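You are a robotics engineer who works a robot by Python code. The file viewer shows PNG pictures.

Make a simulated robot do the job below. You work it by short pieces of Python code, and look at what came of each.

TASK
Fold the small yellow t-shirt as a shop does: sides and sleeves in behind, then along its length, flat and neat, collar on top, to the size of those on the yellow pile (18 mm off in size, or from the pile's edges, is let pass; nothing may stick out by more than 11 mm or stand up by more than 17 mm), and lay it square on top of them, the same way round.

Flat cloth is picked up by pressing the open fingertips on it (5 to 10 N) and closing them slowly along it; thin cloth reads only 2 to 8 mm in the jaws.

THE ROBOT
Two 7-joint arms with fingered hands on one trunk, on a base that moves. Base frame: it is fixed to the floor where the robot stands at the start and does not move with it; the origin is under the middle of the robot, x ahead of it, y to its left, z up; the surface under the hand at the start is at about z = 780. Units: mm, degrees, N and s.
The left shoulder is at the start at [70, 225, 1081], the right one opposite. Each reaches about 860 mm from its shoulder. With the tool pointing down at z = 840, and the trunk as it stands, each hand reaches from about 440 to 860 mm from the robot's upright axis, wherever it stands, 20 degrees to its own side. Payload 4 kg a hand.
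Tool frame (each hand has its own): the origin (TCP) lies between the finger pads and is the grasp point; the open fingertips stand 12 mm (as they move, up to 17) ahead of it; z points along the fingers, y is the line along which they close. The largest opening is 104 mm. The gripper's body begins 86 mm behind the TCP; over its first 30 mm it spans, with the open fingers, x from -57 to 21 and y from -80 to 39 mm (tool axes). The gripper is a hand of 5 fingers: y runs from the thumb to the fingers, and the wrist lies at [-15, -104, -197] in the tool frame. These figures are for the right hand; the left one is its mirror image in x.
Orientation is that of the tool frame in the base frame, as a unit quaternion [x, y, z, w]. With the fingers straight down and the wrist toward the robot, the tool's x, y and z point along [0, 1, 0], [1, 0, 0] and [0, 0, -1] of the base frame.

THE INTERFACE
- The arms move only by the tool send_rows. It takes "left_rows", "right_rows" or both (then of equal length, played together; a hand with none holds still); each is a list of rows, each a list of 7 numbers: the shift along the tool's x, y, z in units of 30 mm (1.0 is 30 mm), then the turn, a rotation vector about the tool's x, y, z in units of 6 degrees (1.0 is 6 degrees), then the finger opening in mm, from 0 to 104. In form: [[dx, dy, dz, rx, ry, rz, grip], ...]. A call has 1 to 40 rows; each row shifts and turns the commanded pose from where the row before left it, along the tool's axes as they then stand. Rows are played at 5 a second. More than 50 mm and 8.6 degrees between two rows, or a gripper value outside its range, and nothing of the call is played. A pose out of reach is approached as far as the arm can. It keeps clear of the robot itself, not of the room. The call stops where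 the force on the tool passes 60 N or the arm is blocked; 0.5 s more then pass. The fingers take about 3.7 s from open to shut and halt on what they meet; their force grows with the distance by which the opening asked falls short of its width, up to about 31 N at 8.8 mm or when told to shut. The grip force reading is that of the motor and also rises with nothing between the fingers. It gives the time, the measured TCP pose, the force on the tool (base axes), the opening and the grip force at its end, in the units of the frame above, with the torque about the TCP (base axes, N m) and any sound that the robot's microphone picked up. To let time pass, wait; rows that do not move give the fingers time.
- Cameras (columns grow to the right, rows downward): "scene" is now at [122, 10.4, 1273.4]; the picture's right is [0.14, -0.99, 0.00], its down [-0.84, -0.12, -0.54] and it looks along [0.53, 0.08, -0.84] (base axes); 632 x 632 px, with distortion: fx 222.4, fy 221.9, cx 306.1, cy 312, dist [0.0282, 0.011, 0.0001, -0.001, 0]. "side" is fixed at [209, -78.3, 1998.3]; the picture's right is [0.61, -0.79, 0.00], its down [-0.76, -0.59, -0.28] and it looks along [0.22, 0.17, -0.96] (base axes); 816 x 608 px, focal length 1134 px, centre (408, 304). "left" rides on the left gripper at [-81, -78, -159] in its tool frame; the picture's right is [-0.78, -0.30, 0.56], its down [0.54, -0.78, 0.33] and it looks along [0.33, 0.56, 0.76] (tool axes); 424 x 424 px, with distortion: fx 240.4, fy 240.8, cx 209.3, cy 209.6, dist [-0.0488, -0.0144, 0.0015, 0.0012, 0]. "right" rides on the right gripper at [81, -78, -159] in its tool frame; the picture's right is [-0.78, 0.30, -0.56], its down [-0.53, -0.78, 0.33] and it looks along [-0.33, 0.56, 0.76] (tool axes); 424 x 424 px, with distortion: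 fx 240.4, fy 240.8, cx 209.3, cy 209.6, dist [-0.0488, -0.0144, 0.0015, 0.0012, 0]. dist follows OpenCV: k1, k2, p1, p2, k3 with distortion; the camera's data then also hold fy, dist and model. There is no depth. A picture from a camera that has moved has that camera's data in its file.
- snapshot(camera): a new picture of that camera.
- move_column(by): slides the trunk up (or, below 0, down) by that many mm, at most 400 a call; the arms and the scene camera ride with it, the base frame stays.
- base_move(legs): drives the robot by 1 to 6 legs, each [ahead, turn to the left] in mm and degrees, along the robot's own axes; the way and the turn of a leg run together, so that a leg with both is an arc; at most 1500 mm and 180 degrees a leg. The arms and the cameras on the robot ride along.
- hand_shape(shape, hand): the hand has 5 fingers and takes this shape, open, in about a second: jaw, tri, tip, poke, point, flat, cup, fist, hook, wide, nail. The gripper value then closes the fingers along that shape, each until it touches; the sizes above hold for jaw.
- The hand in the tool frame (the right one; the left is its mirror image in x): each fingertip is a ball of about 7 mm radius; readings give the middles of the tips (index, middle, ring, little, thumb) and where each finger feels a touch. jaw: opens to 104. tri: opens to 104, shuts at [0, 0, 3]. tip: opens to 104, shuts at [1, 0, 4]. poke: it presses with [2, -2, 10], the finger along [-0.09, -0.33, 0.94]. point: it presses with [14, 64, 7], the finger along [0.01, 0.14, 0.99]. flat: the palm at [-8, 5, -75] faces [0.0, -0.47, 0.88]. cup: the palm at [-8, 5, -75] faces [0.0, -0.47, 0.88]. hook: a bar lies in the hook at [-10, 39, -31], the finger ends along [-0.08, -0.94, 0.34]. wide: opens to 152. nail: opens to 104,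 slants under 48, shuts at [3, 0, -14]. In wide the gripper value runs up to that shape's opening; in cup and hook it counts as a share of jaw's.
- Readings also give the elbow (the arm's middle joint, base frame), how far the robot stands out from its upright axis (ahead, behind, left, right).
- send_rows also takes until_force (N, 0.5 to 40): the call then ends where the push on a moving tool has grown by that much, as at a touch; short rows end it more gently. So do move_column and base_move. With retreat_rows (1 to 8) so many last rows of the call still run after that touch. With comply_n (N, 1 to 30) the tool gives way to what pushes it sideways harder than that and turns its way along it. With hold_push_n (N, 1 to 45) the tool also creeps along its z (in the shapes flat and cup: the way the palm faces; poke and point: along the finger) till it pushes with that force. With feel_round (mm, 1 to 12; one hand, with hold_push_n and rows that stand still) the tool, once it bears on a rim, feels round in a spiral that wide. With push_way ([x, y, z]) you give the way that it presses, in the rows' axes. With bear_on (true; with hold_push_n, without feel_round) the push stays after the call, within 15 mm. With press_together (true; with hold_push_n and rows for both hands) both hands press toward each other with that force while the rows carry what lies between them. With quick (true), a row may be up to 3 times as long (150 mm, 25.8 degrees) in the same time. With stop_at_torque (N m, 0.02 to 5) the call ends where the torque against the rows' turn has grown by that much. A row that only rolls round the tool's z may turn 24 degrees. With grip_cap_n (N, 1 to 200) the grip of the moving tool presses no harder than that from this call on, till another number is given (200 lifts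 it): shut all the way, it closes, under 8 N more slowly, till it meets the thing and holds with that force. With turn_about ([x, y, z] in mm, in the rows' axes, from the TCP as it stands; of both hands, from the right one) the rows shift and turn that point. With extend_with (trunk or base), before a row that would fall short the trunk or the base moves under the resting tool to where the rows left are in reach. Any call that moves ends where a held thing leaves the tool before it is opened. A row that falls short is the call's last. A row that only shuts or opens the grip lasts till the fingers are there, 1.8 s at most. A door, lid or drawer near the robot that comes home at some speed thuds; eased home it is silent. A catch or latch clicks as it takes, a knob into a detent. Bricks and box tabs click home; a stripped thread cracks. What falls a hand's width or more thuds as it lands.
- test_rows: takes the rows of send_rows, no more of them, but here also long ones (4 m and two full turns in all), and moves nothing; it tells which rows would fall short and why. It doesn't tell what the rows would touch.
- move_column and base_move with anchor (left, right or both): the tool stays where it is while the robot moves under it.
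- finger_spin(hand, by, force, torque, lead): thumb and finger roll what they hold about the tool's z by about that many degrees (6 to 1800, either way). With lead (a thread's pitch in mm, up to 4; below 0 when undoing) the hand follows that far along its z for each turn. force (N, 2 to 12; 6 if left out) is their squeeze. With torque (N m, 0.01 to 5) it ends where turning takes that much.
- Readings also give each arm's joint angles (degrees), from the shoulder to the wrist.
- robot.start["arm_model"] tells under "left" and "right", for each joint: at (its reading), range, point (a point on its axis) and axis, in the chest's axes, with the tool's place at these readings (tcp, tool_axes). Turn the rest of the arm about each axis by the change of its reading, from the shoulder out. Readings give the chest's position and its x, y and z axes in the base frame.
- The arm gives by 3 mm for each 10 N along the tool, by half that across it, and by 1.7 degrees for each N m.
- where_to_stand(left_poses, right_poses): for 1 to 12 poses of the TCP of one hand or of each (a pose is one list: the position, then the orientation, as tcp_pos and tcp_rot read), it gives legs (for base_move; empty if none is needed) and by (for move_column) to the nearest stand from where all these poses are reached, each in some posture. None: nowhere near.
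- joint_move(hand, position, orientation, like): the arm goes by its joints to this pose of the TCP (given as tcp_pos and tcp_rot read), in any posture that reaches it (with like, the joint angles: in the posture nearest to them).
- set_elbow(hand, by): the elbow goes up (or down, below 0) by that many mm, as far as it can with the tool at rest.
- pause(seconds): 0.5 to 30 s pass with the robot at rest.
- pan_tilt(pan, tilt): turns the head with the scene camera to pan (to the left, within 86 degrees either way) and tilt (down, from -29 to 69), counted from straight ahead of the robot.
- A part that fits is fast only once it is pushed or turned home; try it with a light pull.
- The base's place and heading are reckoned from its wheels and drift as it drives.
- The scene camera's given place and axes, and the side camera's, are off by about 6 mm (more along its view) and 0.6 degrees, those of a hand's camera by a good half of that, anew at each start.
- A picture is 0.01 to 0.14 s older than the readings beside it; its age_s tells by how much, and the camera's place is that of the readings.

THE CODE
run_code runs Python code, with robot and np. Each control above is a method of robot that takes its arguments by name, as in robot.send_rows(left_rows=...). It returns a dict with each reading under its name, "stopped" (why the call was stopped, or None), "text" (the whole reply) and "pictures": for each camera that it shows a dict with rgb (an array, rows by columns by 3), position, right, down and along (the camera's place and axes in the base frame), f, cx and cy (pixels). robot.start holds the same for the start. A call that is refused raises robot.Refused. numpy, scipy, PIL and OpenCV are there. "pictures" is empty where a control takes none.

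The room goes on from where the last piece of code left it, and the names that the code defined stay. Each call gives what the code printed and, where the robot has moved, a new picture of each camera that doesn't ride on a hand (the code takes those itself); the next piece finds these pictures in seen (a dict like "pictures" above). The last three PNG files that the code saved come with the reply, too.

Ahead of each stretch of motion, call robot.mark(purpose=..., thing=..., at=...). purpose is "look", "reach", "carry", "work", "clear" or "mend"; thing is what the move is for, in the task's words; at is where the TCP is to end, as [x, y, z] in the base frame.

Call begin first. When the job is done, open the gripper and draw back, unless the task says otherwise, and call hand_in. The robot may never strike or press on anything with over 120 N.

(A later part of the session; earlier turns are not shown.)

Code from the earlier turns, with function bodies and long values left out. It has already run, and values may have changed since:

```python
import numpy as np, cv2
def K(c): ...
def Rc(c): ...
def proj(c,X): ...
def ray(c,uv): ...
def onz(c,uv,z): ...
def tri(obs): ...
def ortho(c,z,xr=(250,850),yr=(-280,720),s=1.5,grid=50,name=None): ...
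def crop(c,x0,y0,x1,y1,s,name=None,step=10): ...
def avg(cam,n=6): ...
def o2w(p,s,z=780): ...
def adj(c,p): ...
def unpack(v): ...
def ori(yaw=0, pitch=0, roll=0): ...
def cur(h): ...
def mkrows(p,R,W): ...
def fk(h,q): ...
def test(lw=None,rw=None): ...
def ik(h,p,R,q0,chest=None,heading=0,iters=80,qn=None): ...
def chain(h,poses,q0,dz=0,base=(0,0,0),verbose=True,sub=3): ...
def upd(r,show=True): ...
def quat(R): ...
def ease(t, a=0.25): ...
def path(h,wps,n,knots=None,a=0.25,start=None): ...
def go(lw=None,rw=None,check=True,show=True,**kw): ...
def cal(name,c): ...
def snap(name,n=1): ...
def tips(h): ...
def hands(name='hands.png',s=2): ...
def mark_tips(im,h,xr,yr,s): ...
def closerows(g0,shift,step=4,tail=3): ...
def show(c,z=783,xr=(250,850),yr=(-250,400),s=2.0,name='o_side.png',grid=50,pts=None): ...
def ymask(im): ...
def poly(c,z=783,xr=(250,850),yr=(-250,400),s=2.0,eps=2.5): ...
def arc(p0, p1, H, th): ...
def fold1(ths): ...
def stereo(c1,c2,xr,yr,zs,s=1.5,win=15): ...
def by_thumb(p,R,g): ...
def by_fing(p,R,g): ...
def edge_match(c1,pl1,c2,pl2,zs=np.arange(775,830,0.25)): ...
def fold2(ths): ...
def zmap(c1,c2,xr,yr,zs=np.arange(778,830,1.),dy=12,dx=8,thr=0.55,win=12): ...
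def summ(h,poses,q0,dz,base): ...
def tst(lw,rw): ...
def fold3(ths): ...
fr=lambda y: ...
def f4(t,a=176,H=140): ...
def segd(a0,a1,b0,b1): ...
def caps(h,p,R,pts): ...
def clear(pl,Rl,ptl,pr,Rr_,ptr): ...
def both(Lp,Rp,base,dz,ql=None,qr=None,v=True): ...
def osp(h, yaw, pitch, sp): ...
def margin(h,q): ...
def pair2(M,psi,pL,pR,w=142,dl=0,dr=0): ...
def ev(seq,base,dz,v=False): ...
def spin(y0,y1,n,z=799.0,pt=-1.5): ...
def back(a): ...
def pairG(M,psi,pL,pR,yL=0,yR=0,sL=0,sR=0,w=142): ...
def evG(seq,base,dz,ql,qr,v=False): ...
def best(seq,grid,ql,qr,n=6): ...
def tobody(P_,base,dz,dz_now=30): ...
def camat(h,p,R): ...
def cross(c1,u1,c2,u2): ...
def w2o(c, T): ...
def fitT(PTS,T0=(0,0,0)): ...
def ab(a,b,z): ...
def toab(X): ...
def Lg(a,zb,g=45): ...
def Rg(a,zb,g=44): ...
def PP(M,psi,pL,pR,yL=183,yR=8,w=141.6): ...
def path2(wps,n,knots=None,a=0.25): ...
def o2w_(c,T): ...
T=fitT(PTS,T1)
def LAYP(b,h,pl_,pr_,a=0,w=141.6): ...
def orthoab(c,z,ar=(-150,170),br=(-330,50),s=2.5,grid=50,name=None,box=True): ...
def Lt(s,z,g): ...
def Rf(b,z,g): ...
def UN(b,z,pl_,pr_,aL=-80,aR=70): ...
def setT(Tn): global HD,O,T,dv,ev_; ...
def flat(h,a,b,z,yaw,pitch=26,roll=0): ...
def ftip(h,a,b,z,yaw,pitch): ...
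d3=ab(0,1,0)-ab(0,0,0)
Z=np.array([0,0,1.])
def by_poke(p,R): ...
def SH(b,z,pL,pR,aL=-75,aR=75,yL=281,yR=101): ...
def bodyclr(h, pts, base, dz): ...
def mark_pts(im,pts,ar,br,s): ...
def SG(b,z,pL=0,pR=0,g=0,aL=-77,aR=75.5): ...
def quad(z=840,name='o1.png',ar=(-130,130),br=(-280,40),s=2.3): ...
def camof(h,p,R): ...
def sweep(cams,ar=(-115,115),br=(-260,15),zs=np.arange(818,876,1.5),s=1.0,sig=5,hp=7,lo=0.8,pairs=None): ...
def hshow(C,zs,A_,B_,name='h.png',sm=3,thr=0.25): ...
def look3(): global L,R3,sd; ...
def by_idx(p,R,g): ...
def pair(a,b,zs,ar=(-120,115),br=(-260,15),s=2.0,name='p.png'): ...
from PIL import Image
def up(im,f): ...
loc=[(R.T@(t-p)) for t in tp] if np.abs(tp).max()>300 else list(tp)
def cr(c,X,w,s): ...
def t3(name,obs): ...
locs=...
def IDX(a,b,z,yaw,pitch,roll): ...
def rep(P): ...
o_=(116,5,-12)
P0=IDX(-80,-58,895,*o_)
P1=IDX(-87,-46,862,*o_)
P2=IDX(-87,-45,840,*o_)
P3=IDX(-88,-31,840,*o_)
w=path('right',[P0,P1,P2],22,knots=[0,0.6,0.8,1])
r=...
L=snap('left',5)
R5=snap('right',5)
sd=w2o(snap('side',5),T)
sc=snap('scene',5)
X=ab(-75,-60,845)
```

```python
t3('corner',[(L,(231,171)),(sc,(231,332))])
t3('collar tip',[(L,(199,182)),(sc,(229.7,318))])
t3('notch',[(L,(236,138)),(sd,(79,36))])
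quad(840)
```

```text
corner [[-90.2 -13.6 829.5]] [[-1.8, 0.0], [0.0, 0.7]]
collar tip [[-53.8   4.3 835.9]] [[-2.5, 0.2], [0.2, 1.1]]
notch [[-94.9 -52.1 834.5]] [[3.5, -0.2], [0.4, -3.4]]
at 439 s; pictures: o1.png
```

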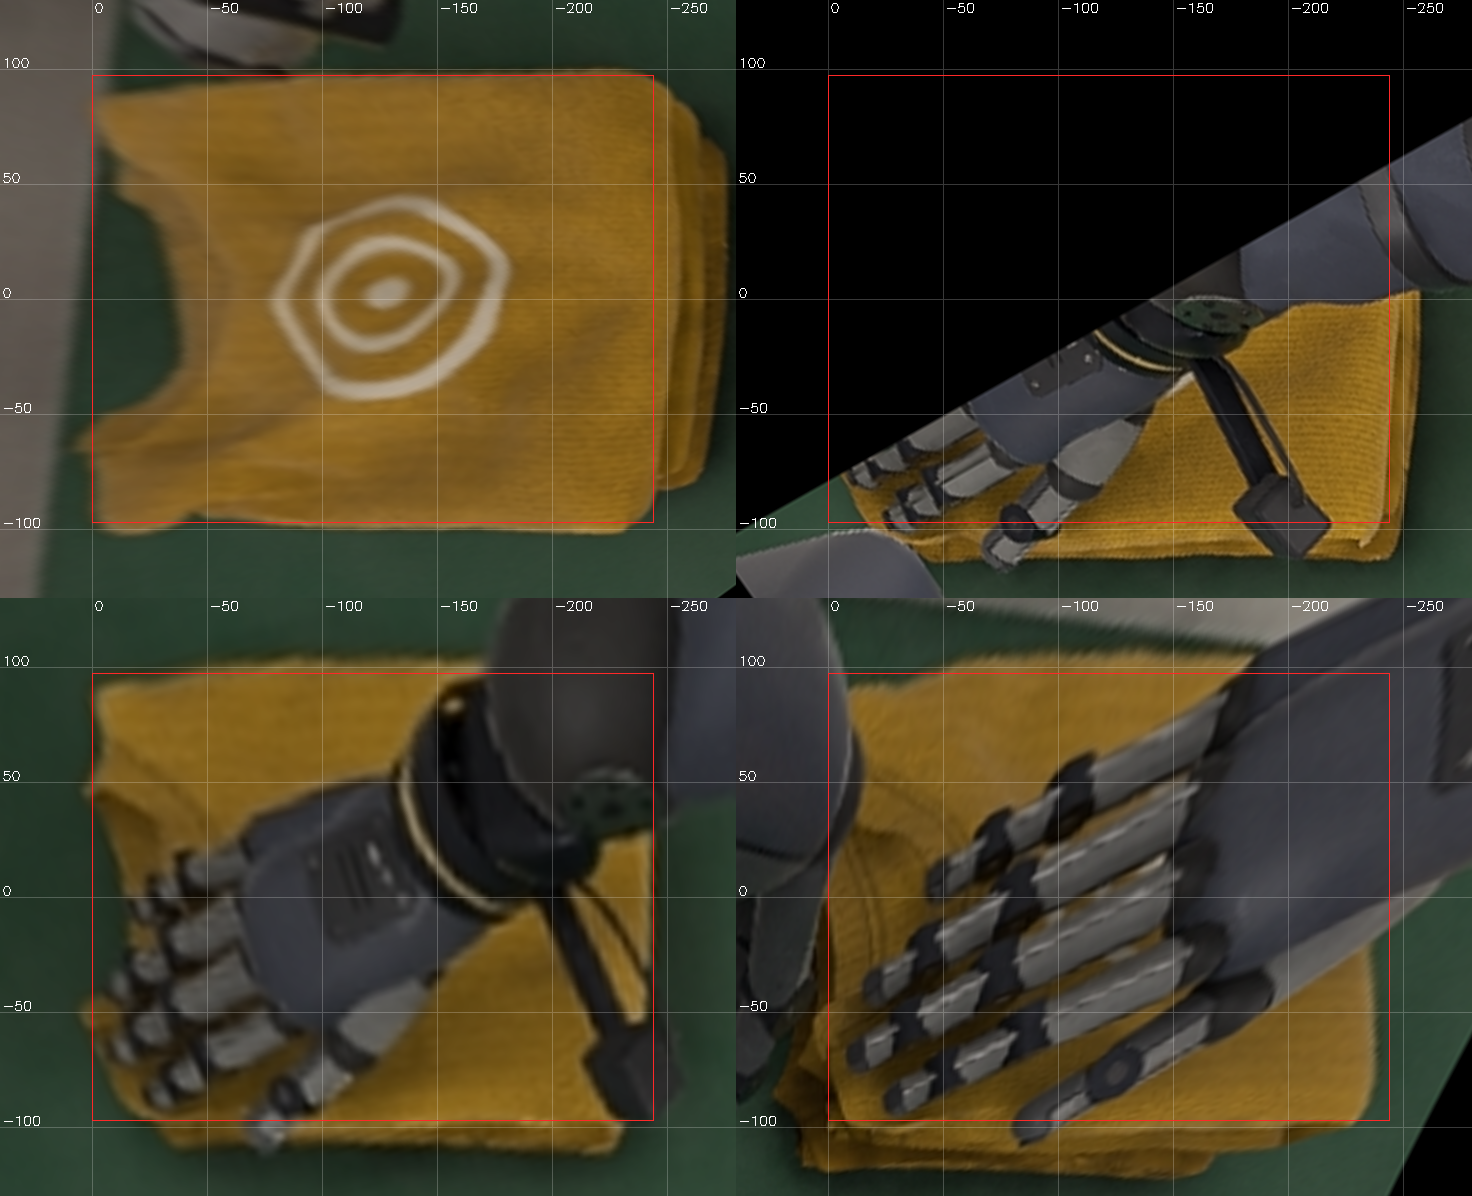

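```python
P4=IDX(-88,-31,839,116,24,-2); P5=IDX(-88,-31,833,116,27,0)
robot.mark(purpose='work',thing='folded yellow t-shirt',at=[float(x) for x in P5[0]])
r=go(rw=path('right',[P4,P5],12,knots=[0,0.7,1]),until_force=12)
r=robot.pause(seconds=0.8); upd(r)
print(np.round([toab(t)[0] for t in np.array(tips('right'))],1))
p,R=cur('right'); poseR=(ab(80,-345,925),ori(95,10),104)
robot.mark(purpose='clear',thing='folded yellow t-shirt',at=[float(x) for x in poseR[0]])
r=go(rw=path('right',[(p+22*Z,R,104),(p+55*Z-6*d3,R,104),poseR],20,knots=[0,0.22,0.42,1]))
L=snap('left',5); Rr=R5=snap('right',5); sd=w2o(snap('side',5),T); sc=snap('scene',5)
pair(R5,L,[836,840,844,848,852,856]); quad(842)
X=ab(-75,-60,845)
Image.fromarray(np.vstack([np.hstack([cr(L,X,55,1),cr(R5,X,45,1)]),np.hstack([cr(sc,X,28,1),cr(sd,X,60,1)])])).save('c.png')
```

```text
t 442.3 stopped: None chest [202.7, 327.1, 1184.4]
   left [451.7, 747.1, 874.6] [-0.1, 0.4, 2.4] 40.0 0.0 [86.1, 100.2, -109.3, 125.6, 99.6, -41.1, -40.0]
   right [552.2, 582.8, 769.8] [-0.6, 0.0, 5.2] 0.0 0.0 [49.8, 13.2, -84.8, 77.5, 114.9, -36.1, -74.6]
t 443.1 stopped: None chest [202.7, 327.1, 1184.3]
   left [451.8, 747.2, 874.7] [0.0, 0.3, 2.3] 40.0 0.1 [86.1, 100.2, -109.3, 125.6, 99.6, -41.1, -40.0]
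   right [552.3, 582.8, 769.7] [-0.8, 0.1, 5.1] 96.1 0.0 [49.9, 13.2, -84.9, 77.4, 114.9, -36.1, -74.5]
[[ -88.1  -30.9  836.1]
 [ -71.5  -12.2  835.6]
 [ -46.9  -15.2  834.6]
 [ -18.2  -32.3  836.4]
 [-101.8  -81.6  837.2]]
t 447.5 stopped: None chest [203.4, 327.4, 1183.5]
   left [452.2, 747.4, 874.5] [-1.3, -0.3, 1.1] 40.0 0.1 [86.2, 100.3, -109.1, 125.7, 99.6, -41.3, -40.0]
   right [722.9, 358.3, 921.7] [-0.8, 1.0, 0.0] 96.1 0.0 [79.3, 49.0, -90.8, 99.6, 113.6, -43.9, -45.8]
166 73 7.2727272727272725
84 29 8.88888888888889
219 300 14.285714285714286
32 0 6.666666666666667
at 448 s; pictures: scene, side, p.png, o1.png, c.png
```

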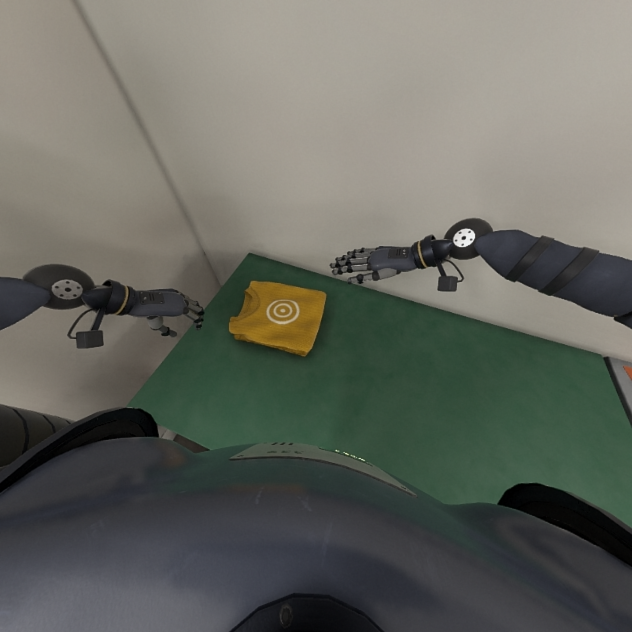

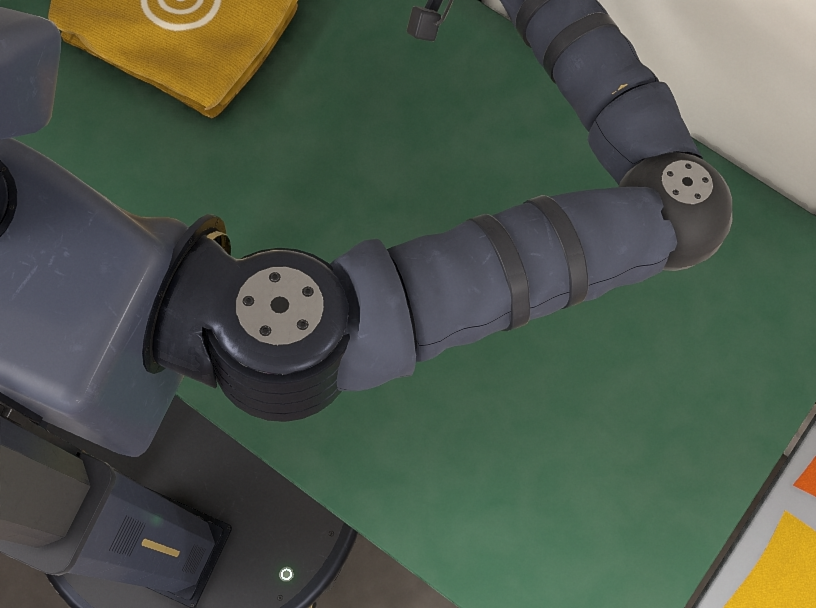

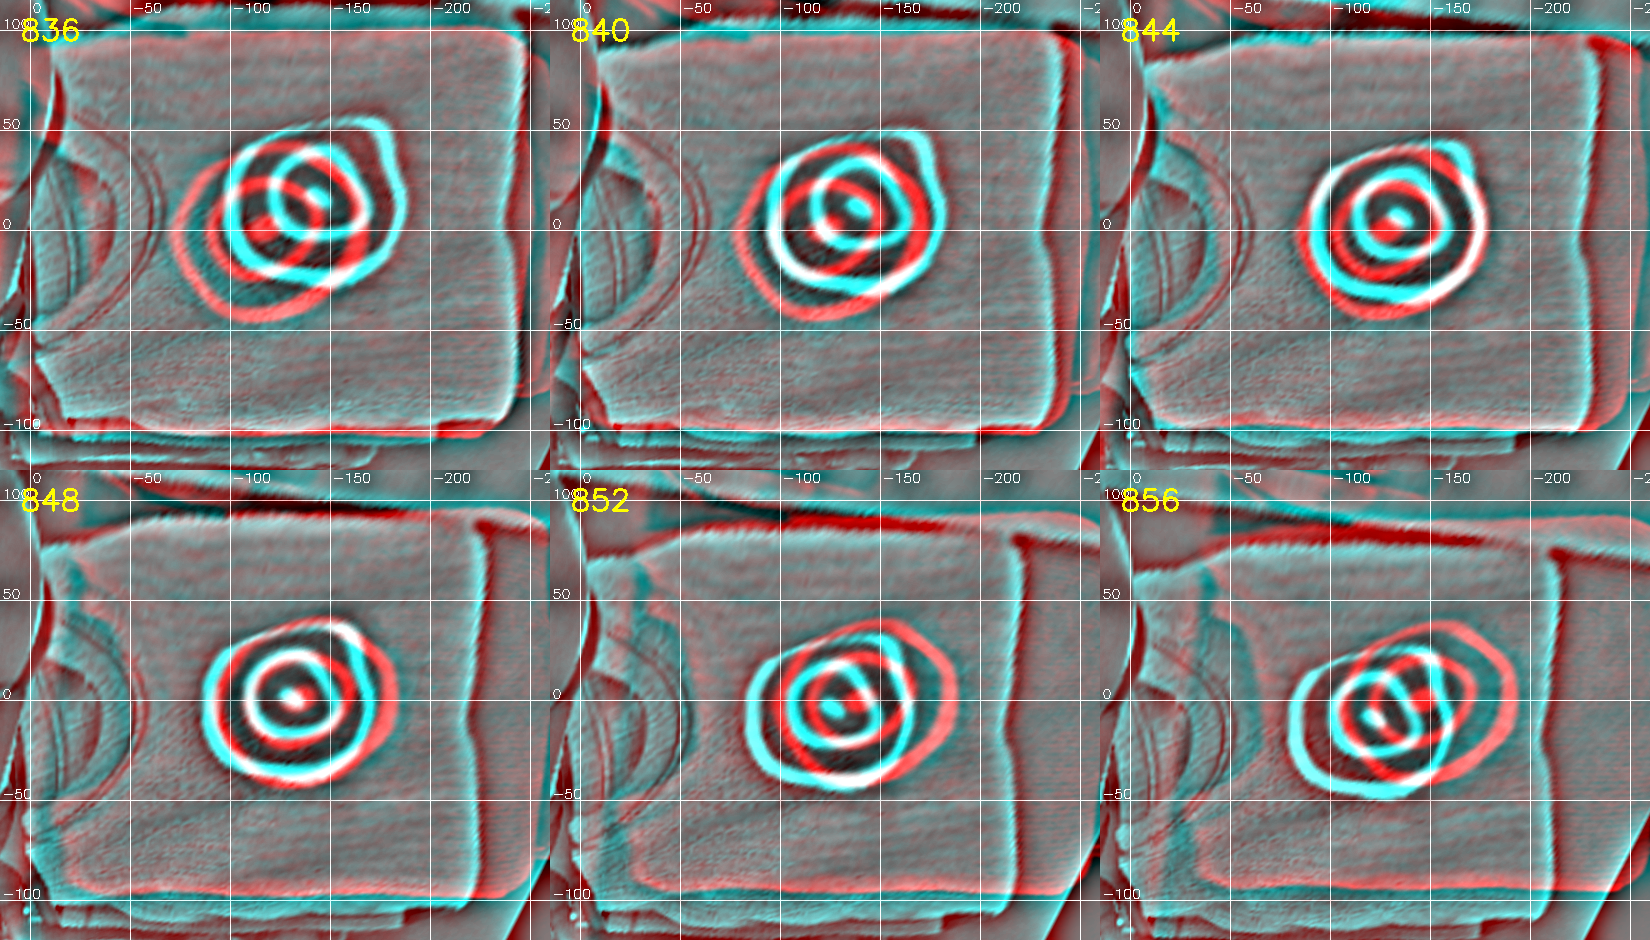

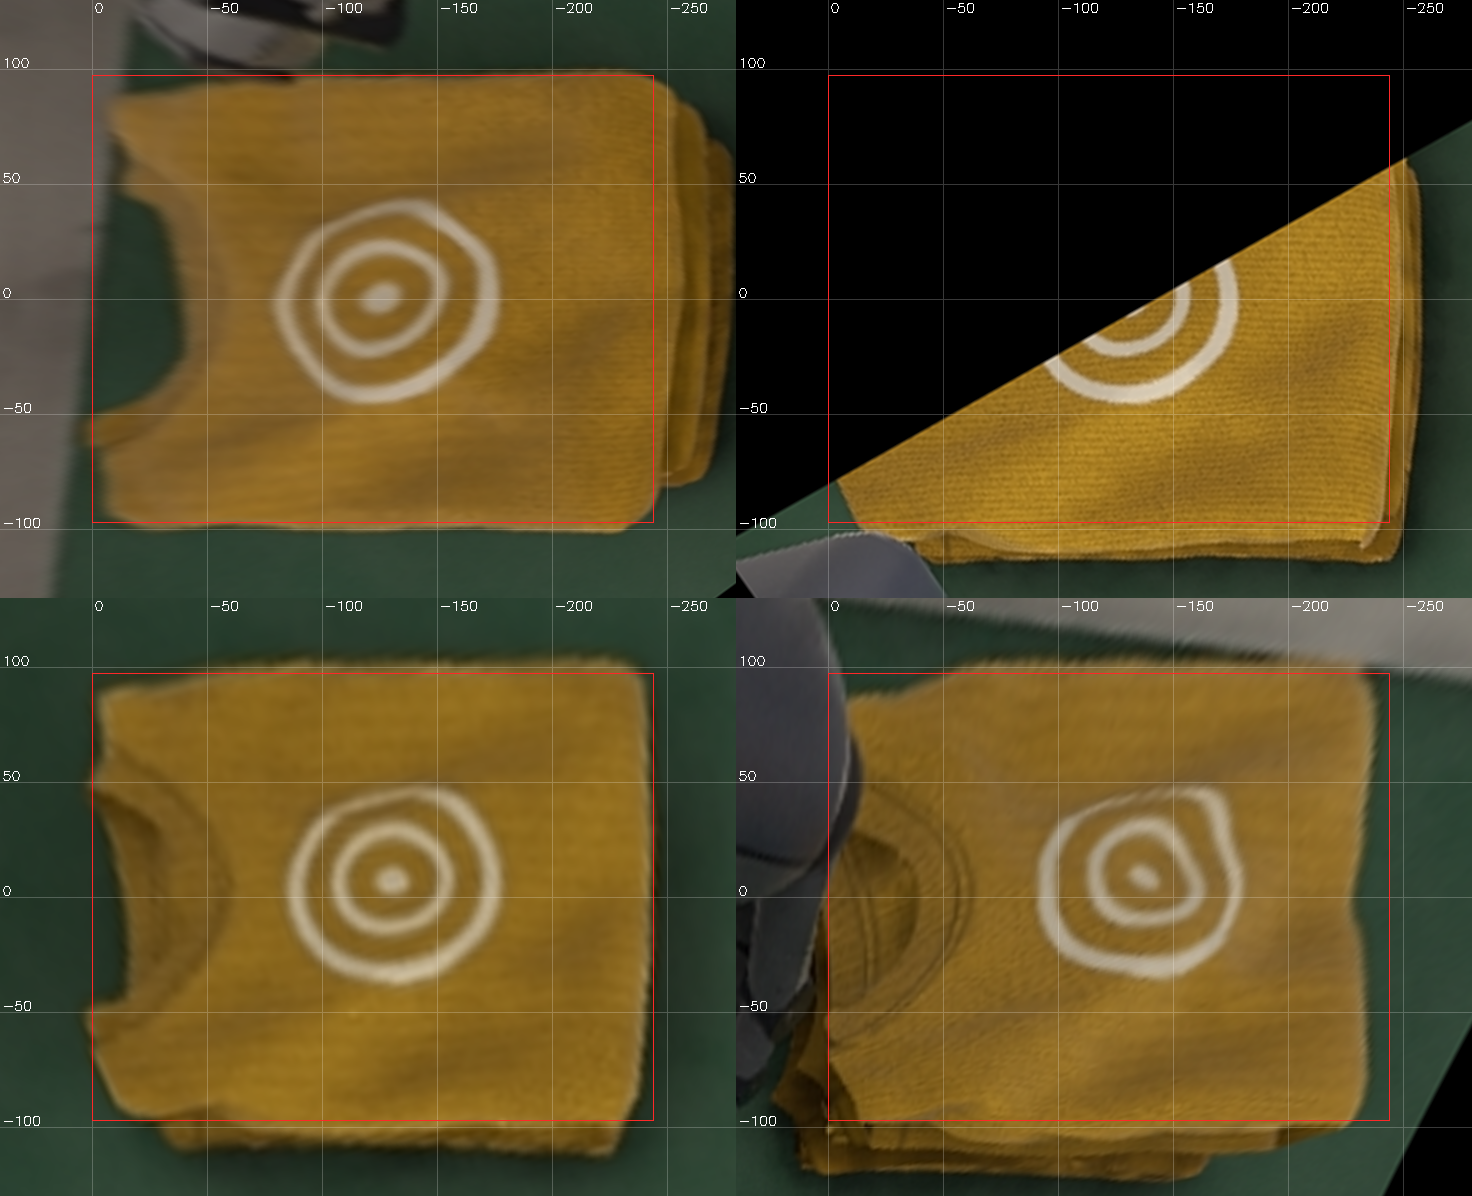

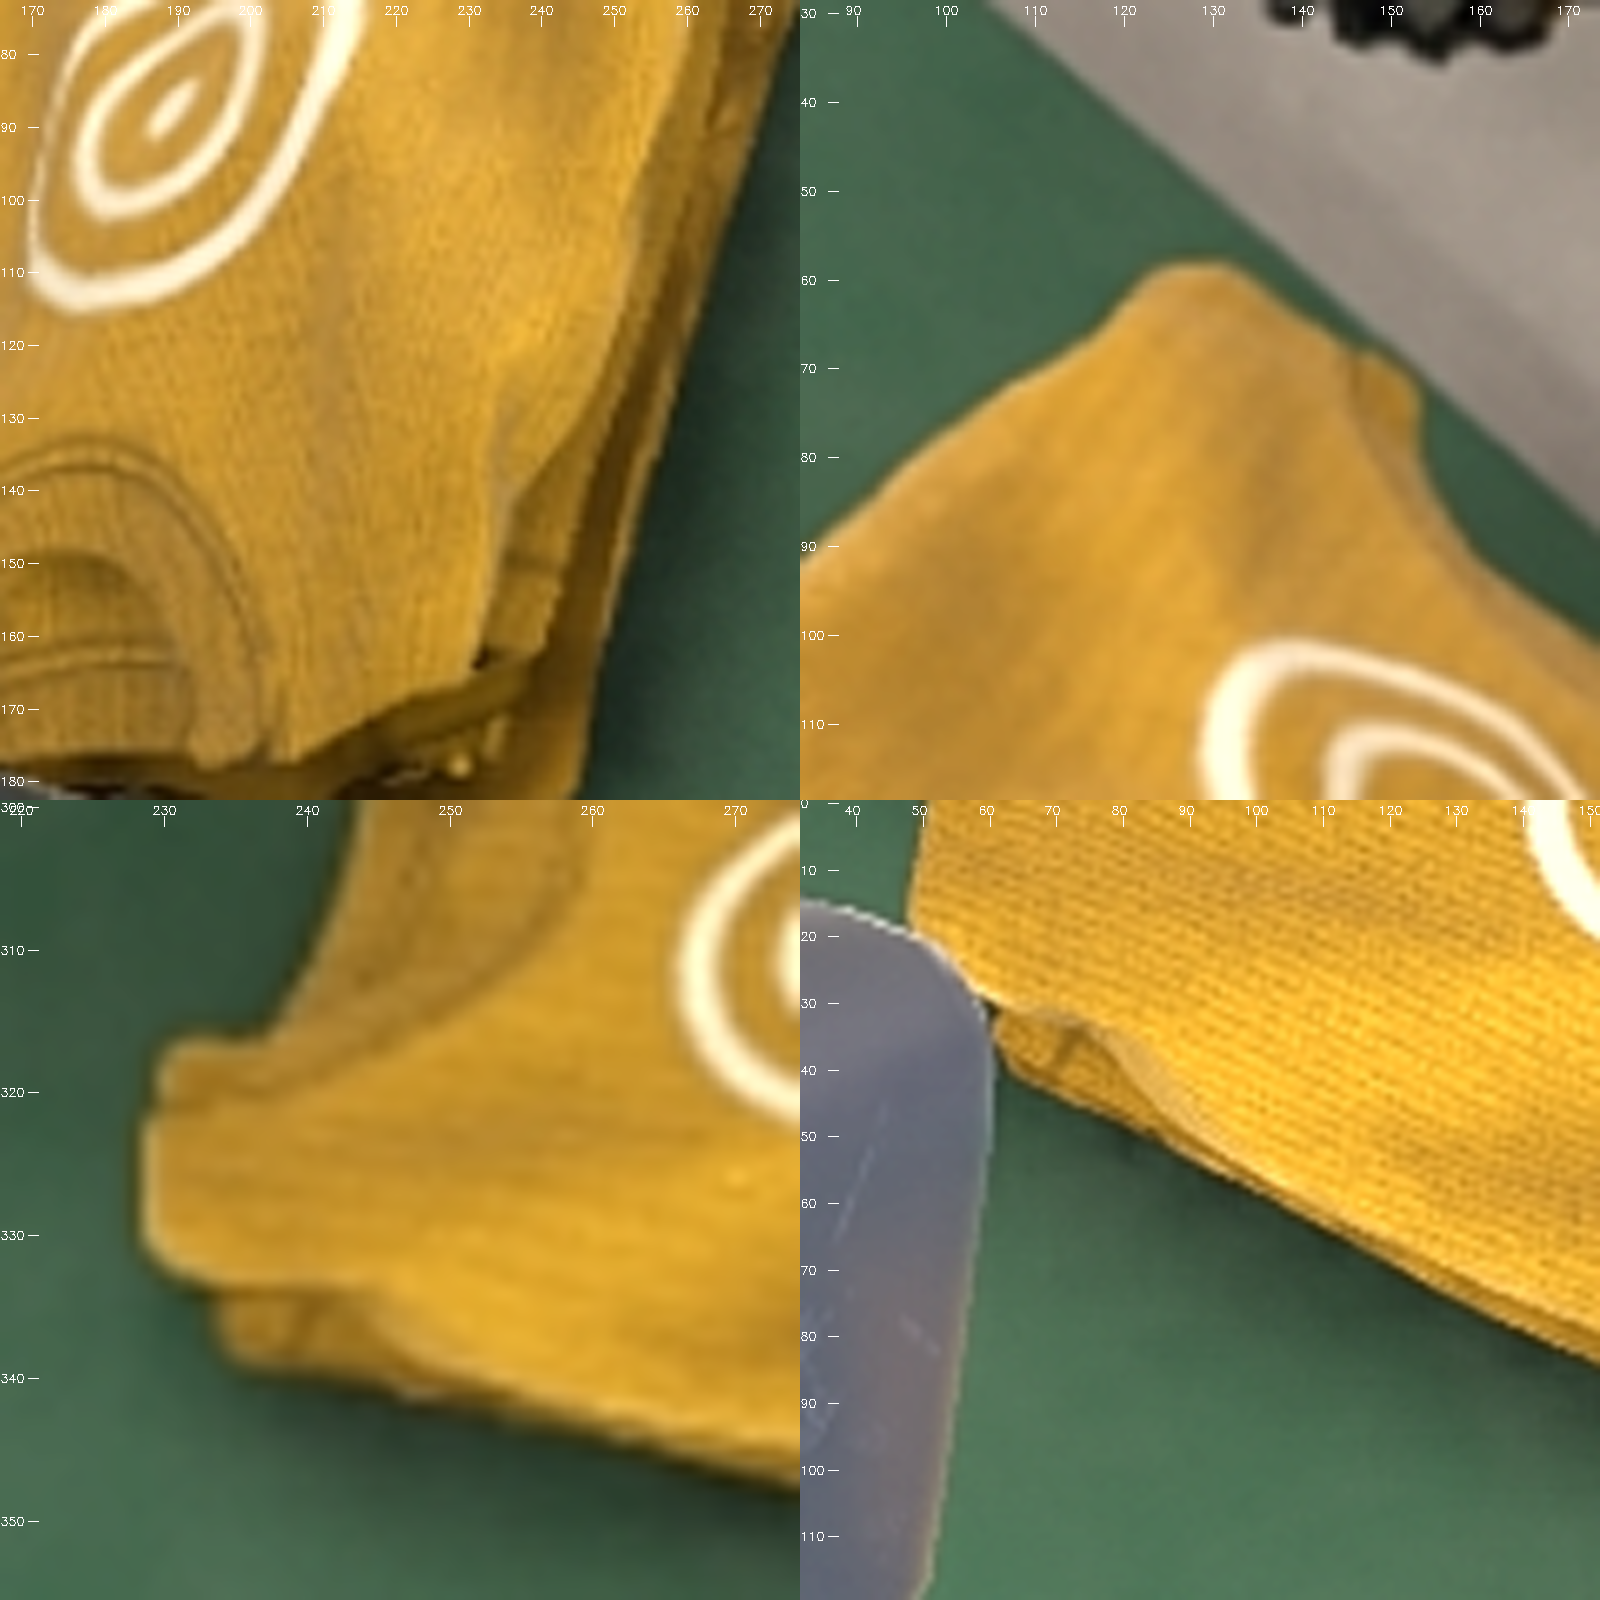

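Request:
hand_in()

```text
Handed in.
```

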